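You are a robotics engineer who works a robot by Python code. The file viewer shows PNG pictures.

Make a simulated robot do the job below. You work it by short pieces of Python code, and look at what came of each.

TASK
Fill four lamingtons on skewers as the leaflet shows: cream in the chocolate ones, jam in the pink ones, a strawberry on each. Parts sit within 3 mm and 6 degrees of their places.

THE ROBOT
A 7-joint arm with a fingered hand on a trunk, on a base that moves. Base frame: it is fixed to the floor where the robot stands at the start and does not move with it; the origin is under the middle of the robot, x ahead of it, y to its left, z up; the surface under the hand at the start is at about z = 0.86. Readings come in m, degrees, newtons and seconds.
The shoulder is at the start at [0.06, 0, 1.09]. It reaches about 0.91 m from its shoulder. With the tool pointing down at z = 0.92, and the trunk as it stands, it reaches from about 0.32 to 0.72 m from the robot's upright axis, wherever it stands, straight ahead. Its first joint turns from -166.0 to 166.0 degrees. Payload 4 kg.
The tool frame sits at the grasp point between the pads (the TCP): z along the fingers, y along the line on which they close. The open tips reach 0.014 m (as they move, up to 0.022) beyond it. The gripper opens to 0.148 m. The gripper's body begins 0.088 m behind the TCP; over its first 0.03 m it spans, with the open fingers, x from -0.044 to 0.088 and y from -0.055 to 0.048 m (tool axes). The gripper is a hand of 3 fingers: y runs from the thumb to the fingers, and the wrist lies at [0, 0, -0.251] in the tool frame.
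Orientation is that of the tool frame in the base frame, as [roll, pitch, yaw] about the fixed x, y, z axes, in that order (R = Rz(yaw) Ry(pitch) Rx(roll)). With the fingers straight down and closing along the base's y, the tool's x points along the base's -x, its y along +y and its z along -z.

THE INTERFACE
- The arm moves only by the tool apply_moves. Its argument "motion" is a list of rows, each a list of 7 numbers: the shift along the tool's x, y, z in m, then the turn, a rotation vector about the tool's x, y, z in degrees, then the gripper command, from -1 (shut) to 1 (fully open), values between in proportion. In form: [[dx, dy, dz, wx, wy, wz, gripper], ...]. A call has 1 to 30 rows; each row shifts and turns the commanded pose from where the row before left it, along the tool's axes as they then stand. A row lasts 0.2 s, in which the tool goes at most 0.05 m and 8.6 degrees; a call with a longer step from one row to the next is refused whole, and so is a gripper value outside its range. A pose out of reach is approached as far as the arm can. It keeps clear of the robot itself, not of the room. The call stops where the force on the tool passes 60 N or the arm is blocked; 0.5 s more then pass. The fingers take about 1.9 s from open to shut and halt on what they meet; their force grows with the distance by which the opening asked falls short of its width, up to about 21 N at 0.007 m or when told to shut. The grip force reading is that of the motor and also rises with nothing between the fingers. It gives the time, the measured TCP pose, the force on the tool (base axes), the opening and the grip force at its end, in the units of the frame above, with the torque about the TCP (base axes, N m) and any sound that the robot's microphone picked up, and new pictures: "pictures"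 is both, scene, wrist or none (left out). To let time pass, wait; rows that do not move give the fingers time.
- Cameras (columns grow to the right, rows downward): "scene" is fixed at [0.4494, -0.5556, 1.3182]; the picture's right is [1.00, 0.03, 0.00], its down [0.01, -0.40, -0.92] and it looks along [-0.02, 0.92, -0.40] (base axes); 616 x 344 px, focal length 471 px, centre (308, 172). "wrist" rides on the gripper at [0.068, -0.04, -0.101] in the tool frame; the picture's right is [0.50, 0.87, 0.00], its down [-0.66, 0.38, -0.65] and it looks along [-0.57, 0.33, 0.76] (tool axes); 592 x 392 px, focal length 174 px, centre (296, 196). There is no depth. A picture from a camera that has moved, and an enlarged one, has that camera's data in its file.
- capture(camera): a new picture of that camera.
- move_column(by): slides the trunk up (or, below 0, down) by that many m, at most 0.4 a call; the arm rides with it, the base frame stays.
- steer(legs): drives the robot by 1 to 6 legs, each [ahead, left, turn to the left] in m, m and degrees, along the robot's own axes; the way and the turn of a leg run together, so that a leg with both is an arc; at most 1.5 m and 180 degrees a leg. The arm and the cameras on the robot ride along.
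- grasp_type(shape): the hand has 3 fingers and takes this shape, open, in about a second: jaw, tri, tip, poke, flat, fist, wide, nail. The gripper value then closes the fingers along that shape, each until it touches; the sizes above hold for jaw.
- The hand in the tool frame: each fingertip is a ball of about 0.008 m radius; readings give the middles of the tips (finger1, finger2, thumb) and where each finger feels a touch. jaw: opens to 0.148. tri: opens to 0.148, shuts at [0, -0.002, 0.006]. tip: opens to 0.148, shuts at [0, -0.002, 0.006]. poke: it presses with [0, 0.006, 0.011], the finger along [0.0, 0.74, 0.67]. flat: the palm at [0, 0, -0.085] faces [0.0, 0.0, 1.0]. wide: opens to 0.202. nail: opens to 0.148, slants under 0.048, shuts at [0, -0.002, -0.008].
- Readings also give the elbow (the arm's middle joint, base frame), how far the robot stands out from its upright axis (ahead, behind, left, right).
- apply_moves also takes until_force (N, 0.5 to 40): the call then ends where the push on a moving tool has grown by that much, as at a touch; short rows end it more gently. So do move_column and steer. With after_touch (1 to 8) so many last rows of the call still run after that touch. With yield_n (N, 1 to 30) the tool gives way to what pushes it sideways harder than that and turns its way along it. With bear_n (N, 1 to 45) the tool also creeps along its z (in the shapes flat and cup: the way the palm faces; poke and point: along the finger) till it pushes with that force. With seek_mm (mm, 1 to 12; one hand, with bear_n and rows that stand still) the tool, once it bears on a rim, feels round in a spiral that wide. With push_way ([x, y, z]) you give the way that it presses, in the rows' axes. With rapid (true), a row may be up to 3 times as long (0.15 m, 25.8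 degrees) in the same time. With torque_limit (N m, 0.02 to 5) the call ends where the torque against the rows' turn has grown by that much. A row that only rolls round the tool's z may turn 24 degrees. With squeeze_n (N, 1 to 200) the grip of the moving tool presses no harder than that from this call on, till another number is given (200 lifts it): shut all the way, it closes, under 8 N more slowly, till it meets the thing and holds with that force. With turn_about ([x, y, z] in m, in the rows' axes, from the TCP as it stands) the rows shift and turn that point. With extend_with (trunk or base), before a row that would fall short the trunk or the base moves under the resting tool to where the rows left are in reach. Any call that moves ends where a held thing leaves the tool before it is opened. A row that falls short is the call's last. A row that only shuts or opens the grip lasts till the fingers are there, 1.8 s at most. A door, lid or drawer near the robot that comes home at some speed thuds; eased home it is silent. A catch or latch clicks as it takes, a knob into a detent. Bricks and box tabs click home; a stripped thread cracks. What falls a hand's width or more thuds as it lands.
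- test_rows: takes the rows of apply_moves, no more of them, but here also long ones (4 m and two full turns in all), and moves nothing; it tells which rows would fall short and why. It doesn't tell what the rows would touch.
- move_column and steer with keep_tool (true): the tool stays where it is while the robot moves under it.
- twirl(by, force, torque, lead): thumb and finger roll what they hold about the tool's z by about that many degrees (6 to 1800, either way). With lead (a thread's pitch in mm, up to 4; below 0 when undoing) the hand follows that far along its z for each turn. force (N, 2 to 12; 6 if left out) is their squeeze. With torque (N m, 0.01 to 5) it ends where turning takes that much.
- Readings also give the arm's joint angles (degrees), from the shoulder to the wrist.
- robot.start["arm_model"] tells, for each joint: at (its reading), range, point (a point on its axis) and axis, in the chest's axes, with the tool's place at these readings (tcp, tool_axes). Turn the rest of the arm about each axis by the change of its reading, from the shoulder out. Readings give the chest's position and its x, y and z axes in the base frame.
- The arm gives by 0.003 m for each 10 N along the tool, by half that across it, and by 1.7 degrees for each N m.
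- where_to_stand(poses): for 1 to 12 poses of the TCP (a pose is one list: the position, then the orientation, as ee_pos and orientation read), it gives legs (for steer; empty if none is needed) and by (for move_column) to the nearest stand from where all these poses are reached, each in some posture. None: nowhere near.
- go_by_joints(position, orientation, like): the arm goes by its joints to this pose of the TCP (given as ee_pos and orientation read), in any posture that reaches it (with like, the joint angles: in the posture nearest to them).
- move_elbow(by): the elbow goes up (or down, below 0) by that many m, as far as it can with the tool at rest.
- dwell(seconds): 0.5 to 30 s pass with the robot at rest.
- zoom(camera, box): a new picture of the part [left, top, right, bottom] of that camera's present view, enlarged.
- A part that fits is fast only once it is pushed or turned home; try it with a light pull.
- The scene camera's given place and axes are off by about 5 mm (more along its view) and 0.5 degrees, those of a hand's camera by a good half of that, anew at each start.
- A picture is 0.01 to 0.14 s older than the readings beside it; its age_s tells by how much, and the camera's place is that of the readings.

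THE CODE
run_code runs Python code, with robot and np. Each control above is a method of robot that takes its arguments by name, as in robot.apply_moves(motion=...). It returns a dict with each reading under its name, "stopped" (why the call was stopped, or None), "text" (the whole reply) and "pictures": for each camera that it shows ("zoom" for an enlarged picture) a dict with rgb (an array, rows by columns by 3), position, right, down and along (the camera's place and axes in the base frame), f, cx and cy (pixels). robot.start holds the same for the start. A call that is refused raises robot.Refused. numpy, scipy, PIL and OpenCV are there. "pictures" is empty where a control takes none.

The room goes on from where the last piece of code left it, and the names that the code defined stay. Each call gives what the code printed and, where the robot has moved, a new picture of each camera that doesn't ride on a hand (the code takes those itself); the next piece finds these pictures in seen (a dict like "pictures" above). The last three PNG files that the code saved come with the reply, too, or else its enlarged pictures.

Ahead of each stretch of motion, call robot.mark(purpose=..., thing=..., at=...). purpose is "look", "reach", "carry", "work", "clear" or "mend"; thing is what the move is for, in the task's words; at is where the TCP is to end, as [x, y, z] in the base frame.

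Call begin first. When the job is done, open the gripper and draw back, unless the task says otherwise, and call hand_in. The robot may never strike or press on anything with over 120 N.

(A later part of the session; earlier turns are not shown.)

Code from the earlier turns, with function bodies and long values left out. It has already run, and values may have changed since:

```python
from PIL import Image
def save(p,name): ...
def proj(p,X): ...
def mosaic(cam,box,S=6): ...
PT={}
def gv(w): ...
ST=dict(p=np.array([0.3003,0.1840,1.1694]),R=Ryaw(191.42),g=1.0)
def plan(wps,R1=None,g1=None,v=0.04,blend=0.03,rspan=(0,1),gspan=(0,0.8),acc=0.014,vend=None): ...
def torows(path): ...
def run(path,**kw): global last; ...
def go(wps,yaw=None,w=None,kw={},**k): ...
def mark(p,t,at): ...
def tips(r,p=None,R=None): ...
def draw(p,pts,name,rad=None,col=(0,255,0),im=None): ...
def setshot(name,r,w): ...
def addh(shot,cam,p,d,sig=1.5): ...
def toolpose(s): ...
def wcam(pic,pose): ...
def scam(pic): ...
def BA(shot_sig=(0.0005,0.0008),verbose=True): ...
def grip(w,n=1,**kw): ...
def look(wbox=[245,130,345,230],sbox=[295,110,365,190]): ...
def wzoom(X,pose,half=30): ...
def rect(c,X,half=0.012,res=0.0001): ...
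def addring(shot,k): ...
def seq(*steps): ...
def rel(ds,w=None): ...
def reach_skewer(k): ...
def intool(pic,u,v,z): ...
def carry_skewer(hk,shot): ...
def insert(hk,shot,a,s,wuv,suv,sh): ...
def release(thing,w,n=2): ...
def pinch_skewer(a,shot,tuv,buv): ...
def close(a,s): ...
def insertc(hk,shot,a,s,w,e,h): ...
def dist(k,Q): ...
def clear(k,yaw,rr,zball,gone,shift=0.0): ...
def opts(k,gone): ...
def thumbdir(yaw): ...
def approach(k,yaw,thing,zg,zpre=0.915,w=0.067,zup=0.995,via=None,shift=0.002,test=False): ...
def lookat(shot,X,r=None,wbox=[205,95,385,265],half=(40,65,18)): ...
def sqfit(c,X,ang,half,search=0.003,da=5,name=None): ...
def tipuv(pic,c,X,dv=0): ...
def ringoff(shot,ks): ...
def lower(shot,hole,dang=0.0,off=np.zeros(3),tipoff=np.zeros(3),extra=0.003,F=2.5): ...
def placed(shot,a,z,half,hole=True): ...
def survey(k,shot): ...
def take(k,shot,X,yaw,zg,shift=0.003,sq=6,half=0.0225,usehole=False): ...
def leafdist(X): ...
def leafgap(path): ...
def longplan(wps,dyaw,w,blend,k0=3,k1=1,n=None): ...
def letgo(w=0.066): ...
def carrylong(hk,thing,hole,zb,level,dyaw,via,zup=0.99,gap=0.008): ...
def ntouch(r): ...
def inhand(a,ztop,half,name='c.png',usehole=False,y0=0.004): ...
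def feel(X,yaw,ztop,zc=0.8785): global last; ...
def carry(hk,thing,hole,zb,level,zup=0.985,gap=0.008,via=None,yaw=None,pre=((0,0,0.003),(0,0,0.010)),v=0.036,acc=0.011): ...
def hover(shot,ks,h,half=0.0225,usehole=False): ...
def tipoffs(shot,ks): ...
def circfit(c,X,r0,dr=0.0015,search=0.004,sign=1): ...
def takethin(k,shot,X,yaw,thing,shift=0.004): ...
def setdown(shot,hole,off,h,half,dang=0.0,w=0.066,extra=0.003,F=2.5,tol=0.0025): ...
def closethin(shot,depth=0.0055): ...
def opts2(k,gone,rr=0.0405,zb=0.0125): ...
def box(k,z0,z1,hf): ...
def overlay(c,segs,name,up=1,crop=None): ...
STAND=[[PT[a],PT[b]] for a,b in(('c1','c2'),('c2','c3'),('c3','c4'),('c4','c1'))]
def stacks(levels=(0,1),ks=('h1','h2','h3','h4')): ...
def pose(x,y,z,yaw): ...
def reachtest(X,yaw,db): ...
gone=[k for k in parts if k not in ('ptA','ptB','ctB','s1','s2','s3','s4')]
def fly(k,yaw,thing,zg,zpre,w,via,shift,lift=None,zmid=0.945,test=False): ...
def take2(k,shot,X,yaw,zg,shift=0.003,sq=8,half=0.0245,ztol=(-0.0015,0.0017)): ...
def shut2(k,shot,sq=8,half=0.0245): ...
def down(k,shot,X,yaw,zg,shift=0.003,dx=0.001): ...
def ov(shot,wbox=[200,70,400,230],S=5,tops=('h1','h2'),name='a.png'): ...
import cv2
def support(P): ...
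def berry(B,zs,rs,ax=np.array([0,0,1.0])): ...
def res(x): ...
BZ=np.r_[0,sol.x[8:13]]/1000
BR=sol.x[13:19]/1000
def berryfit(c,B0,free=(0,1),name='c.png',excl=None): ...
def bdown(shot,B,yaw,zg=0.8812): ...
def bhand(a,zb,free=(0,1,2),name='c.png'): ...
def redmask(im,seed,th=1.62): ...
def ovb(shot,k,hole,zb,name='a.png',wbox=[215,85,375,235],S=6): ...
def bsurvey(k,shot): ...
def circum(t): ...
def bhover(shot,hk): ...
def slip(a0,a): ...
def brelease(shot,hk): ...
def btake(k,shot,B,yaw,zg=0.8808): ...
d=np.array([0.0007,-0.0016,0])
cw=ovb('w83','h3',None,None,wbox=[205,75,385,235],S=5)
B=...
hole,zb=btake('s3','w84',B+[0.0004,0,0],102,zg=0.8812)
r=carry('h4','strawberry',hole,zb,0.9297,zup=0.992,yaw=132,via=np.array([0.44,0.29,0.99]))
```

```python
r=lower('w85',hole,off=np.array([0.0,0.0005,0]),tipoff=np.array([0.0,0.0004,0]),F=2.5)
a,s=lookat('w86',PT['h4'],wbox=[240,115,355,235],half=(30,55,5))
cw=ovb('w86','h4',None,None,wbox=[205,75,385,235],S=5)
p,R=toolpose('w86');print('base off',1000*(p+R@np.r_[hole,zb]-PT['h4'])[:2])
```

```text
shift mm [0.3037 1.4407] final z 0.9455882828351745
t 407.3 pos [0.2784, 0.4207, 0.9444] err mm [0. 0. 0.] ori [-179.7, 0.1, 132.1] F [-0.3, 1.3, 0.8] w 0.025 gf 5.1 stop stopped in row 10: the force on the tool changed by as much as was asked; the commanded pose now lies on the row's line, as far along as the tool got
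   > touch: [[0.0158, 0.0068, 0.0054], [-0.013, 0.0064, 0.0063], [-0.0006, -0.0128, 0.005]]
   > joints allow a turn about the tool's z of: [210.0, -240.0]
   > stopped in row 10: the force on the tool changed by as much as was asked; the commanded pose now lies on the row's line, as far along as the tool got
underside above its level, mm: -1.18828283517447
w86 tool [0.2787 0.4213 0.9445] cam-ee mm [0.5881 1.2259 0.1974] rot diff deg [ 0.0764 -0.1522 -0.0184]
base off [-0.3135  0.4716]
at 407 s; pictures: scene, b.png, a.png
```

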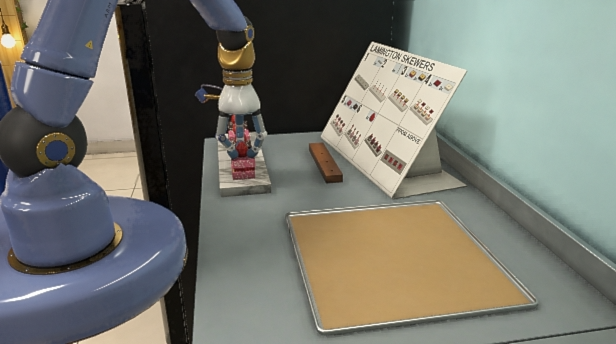

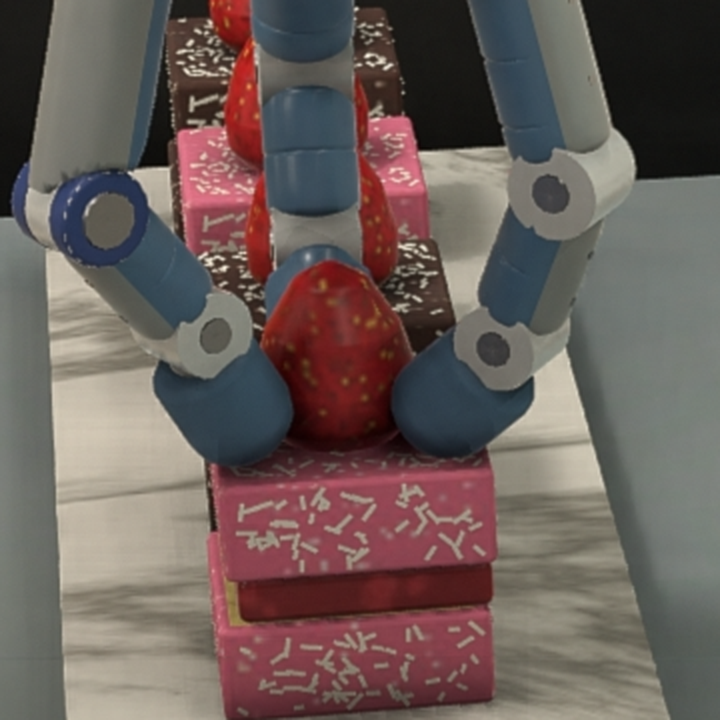

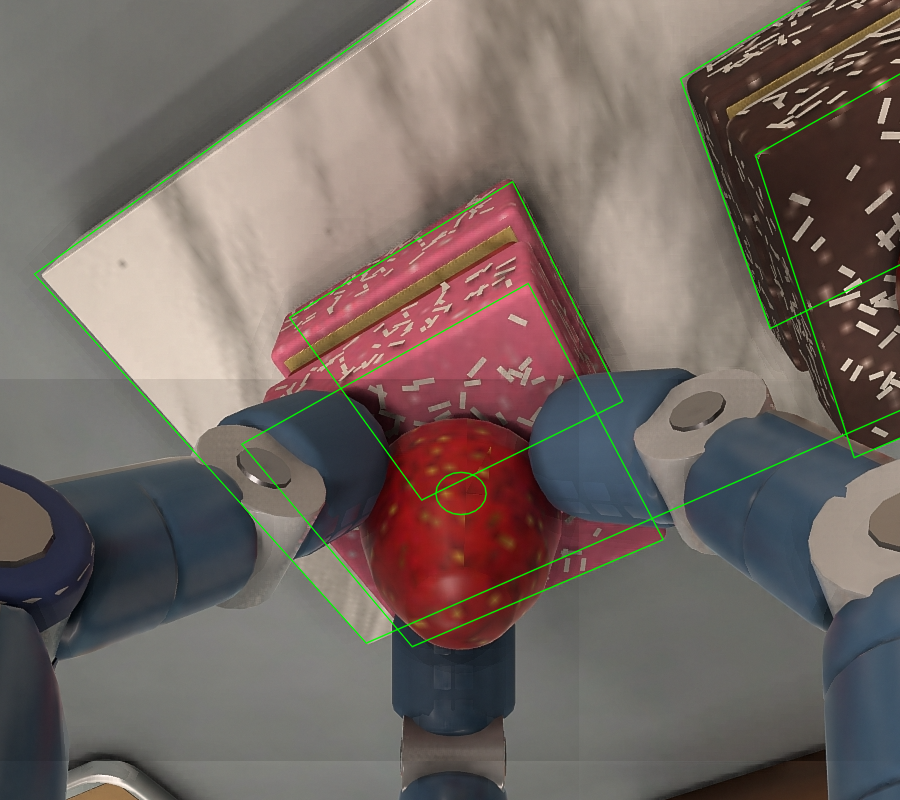

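```python
brelease('w86','h4')
mark('clear','strawberry',[ST['p'][0],ST['p'][1],1.02])
r=go([[ST['p'][0],ST['p'][1],1.02]])
a=mosaic('wrist',[250,0,560,210],S=4);setshot('w87',r,a);save(a,'a.png')
s=mosaic('scene',[210,100,280,200]);Image.fromarray(s['rgb']).resize((s['rgb'].shape[1]*2,s['rgb'].shape[0]*2),Image.LANCZOS).save('b.png')
```

```text
t 408.4 pos [0.2782, 0.4208, 0.9458] err mm [-0.5 -0.5  0.1] ori [-179.7, 0.1, 132.1] F [-0.9, -0.5, -0.8] w 0.043 gf 0.1 stop None
   > mean force: [0.06, 0.25, 0.25]
   > joints allow a turn about the tool's z of: [210.0, -240.0]
w86r tool [0.2782 0.4206 0.9457] cam-ee mm [ 0.0829 -0.309  -0.1979] rot diff deg [ 0.0319 -0.1448 -0.0118]
t 409.8 pos [0.2805, 0.421, 1.0193] err mm [ 2.   0.  -0.7] ori [-180.0, 0.0, 132.1] F [0.7, 0.7, 0.5] w 0.0445 gf 0.1 stop None
   > joints allow a turn about the tool's z of: [160.0, -240.0]
w87 tool [0.2803 0.4217 1.0198] cam-ee mm [-0.4695  1.4392  0.9028] rot diff deg [-0.0671  0.0174  0.0637]
at 410 s; pictures: scene, d.png, a.png, b.png
```

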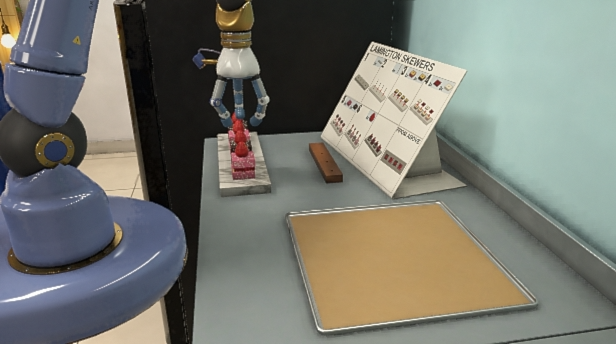

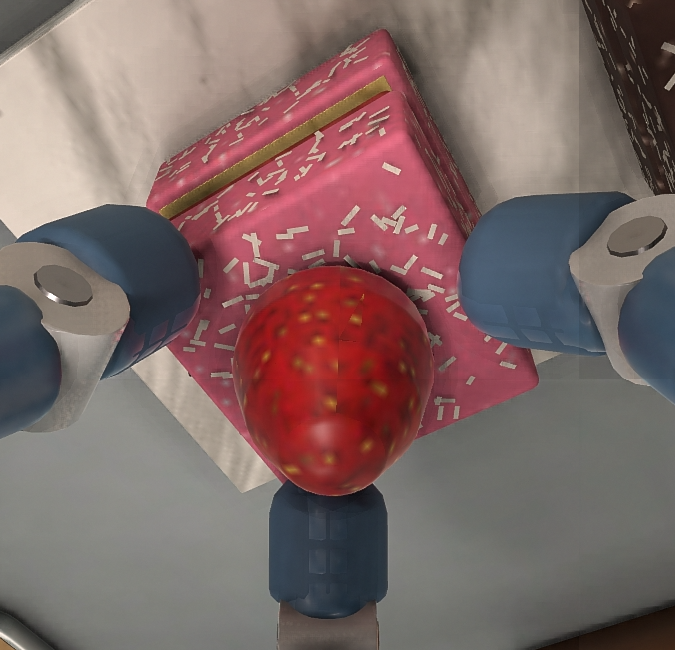

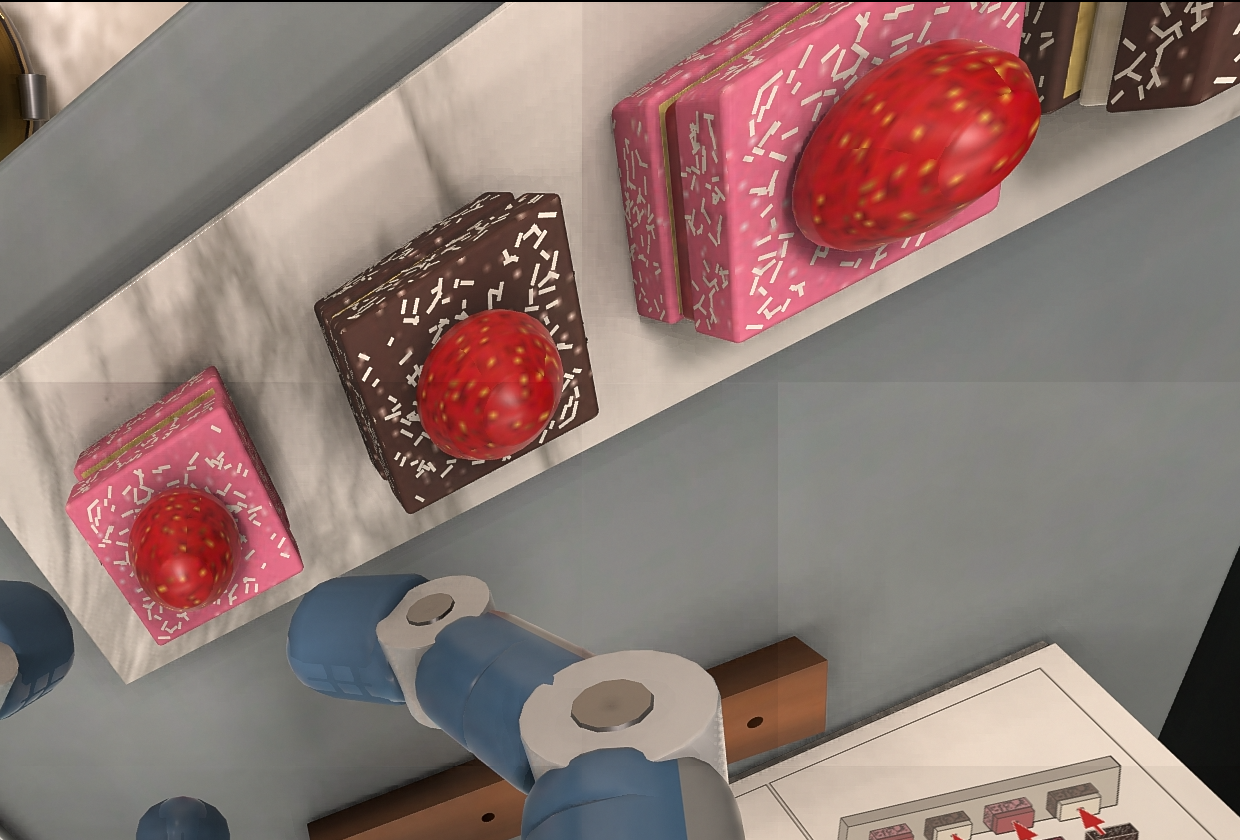

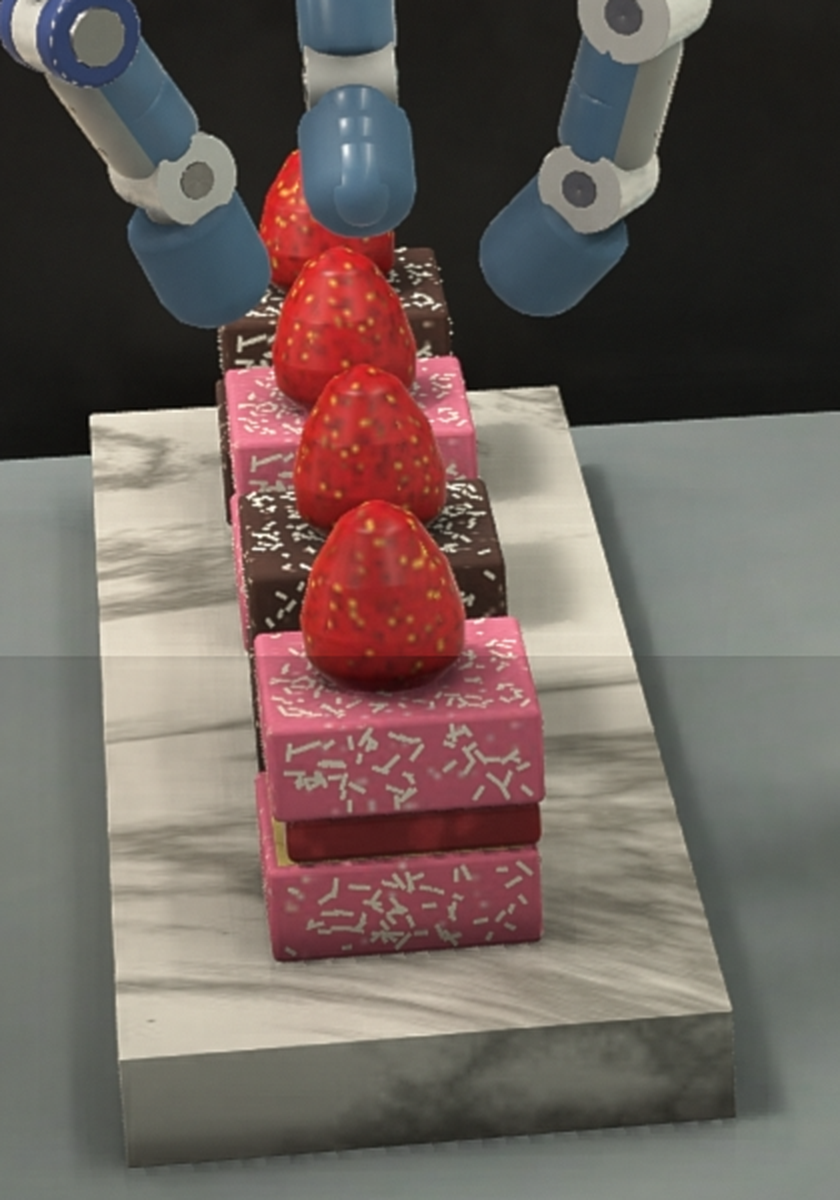

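```python
def final(c,name,up=1):
    segs=STAND+[s_ for j in ('h1','h2','h3','h4') for s_ in box(j,0.9095,0.9287,0.0245)[1::2]+box(j,0.8805,0.9,0.0245)[0::2]]
    for j in ('h1','h2','h3','h4'):
        P=berry(np.r_[PT[j][:2],0.9287],BZ,BR);h=cv2.convexHull(proj(c,P).astype(np.float32),returnPoints=False)[:,0];segs+=[[P[h[i-1]],P[h[i]]] for i in range(len(h))]
    overlay(c,segs,name,up)
final(wcam(a,'w87'),'a.png');final(scam(s),'b.png',2)
```

```text
at 410 s; pictures: a.png, b.png
```

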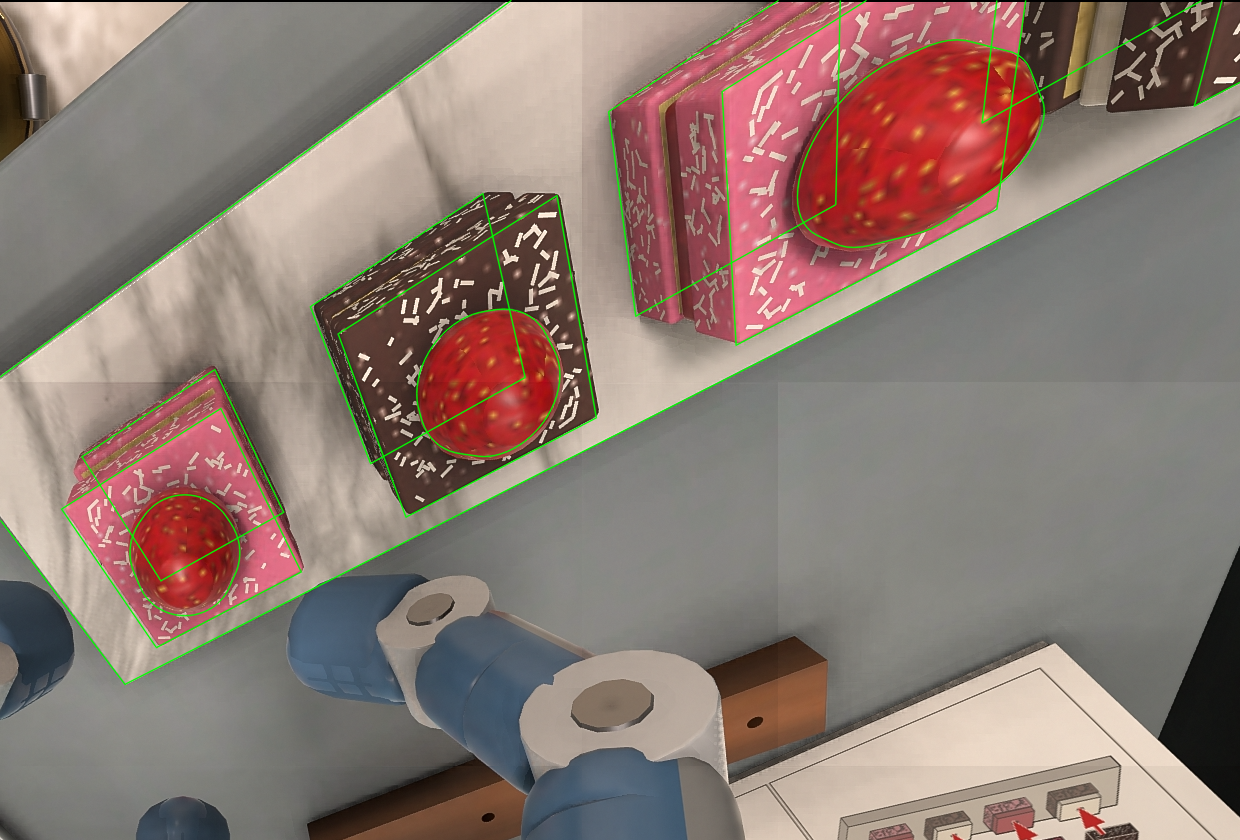

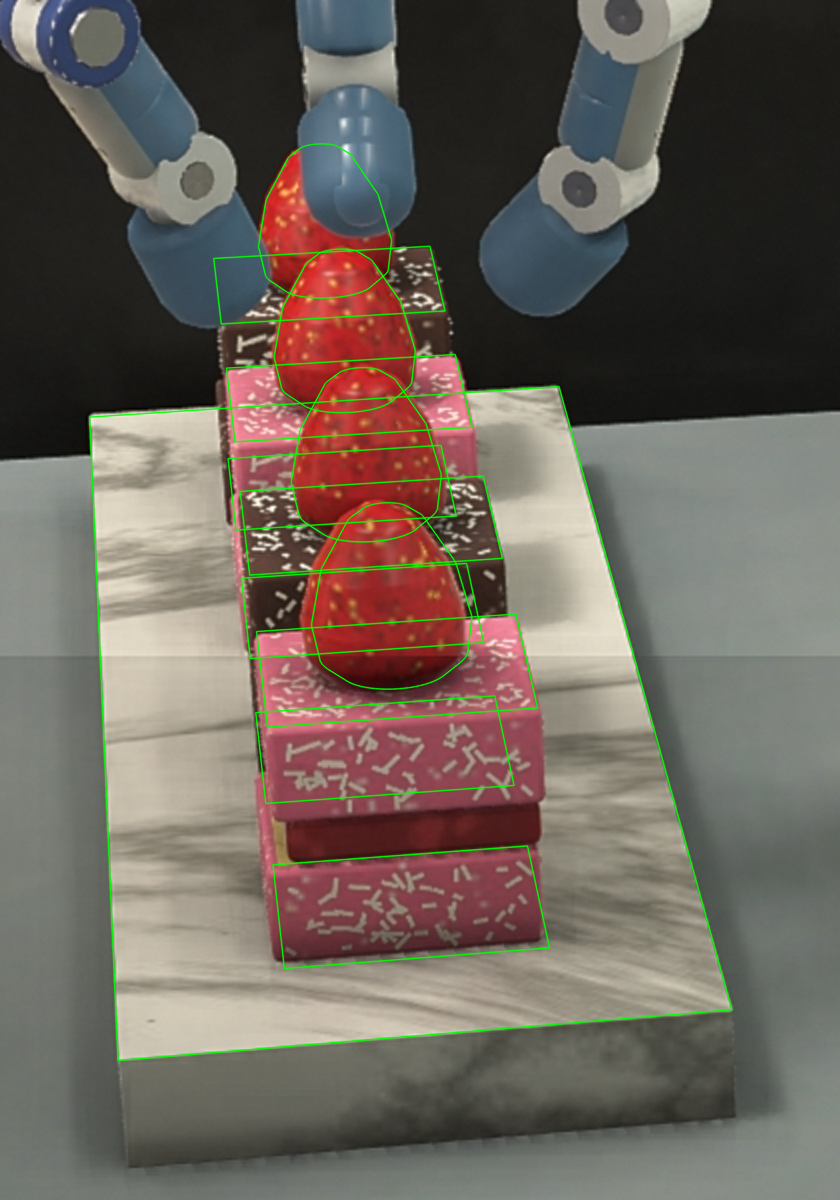

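```python
T=[0.42,0.22,1.06]
path=plan([T],None,1.0,gspan=(0.05,1.0),v=0.028)
print(robot.test_rows(motion=torows(path))['text'][:100],leafgap(path))
mark('clear','lamingtons',T);r=run(path)
s=mosaic('scene',[210,100,280,200]);final(scam(s),'a.png',2)
Image.fromarray(s['rgb']).resize((s['rgb'].shape[1]*2,s['rgb'].shape[0]*2),Image.LANCZOS).save('b.png')
```

```text
every row is in reach
fingertips at the last pose, as now bent (base frame): [[0.413, 0.251, 1.054], 0.2481374008252032
t 412.5 pos [0.4207, 0.2194, 1.059] err mm [ 0.7 -0.6 -1. ] ori [-179.9, 0.0, 132.1] F [0.2, 0.7, -0.6] w 0.1236 gf 0.0 stop None
   > joints allow a turn about the tool's z of: [190.0, -160.0]
at 413 s; pictures: scene, a.png, b.png
```

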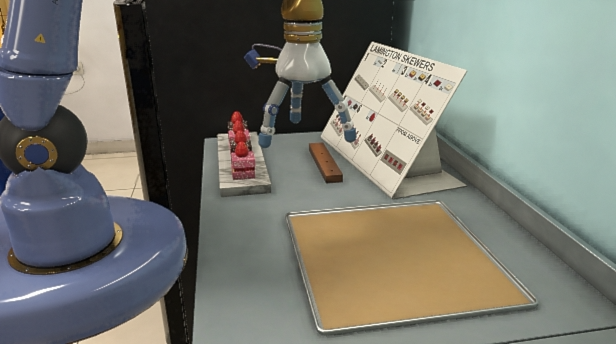

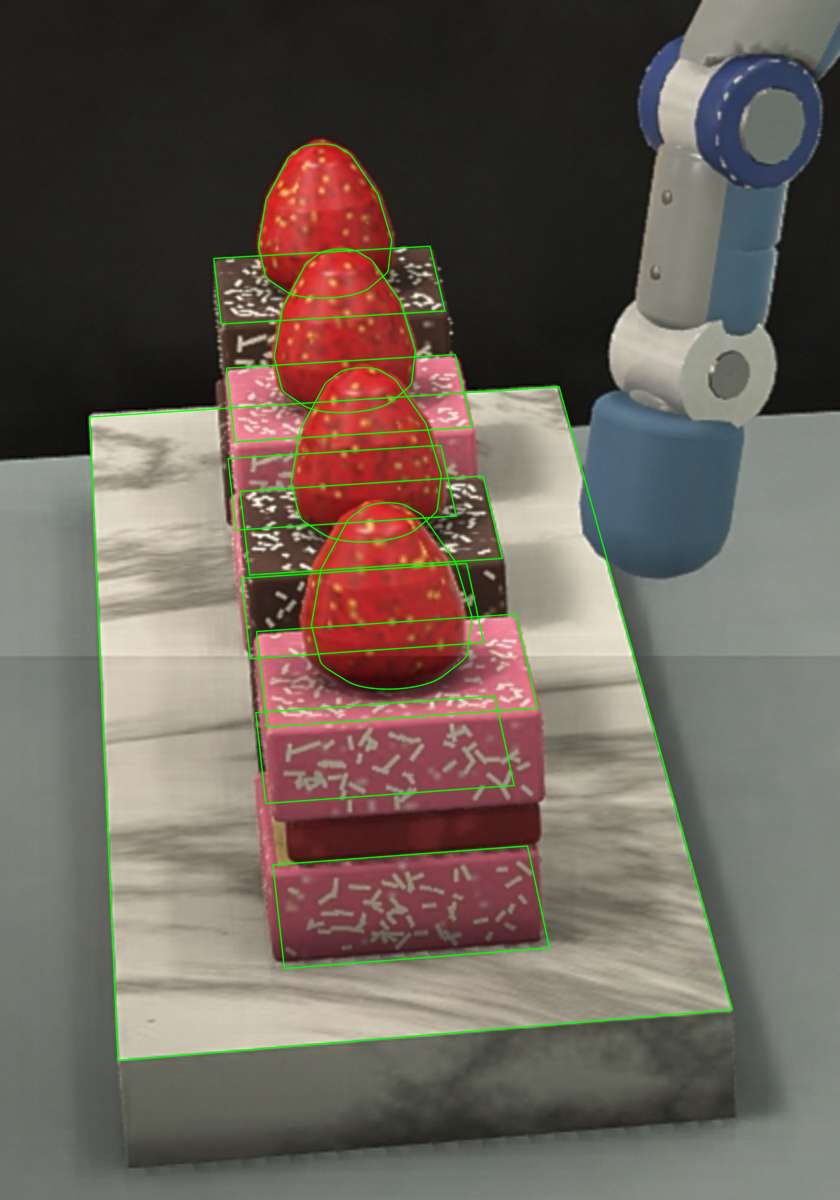

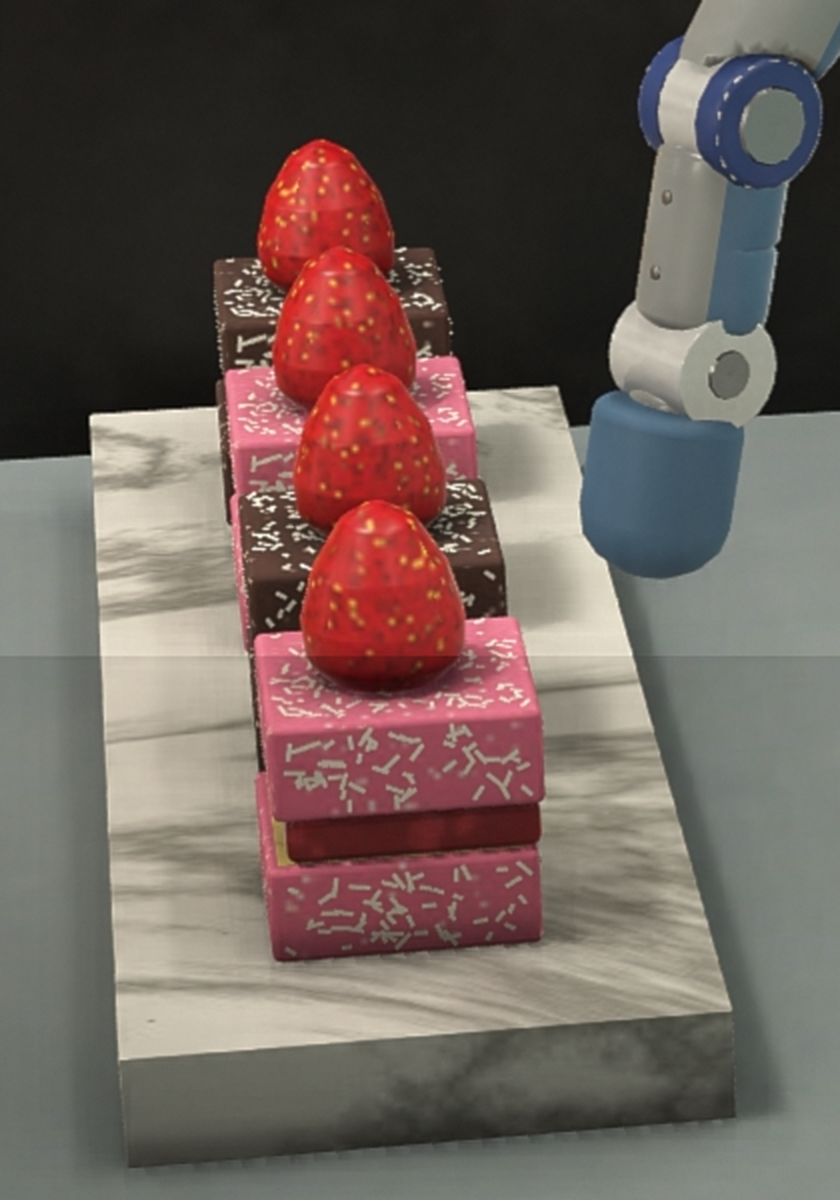

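Request:
hand_in()

```text
Handed in.
```

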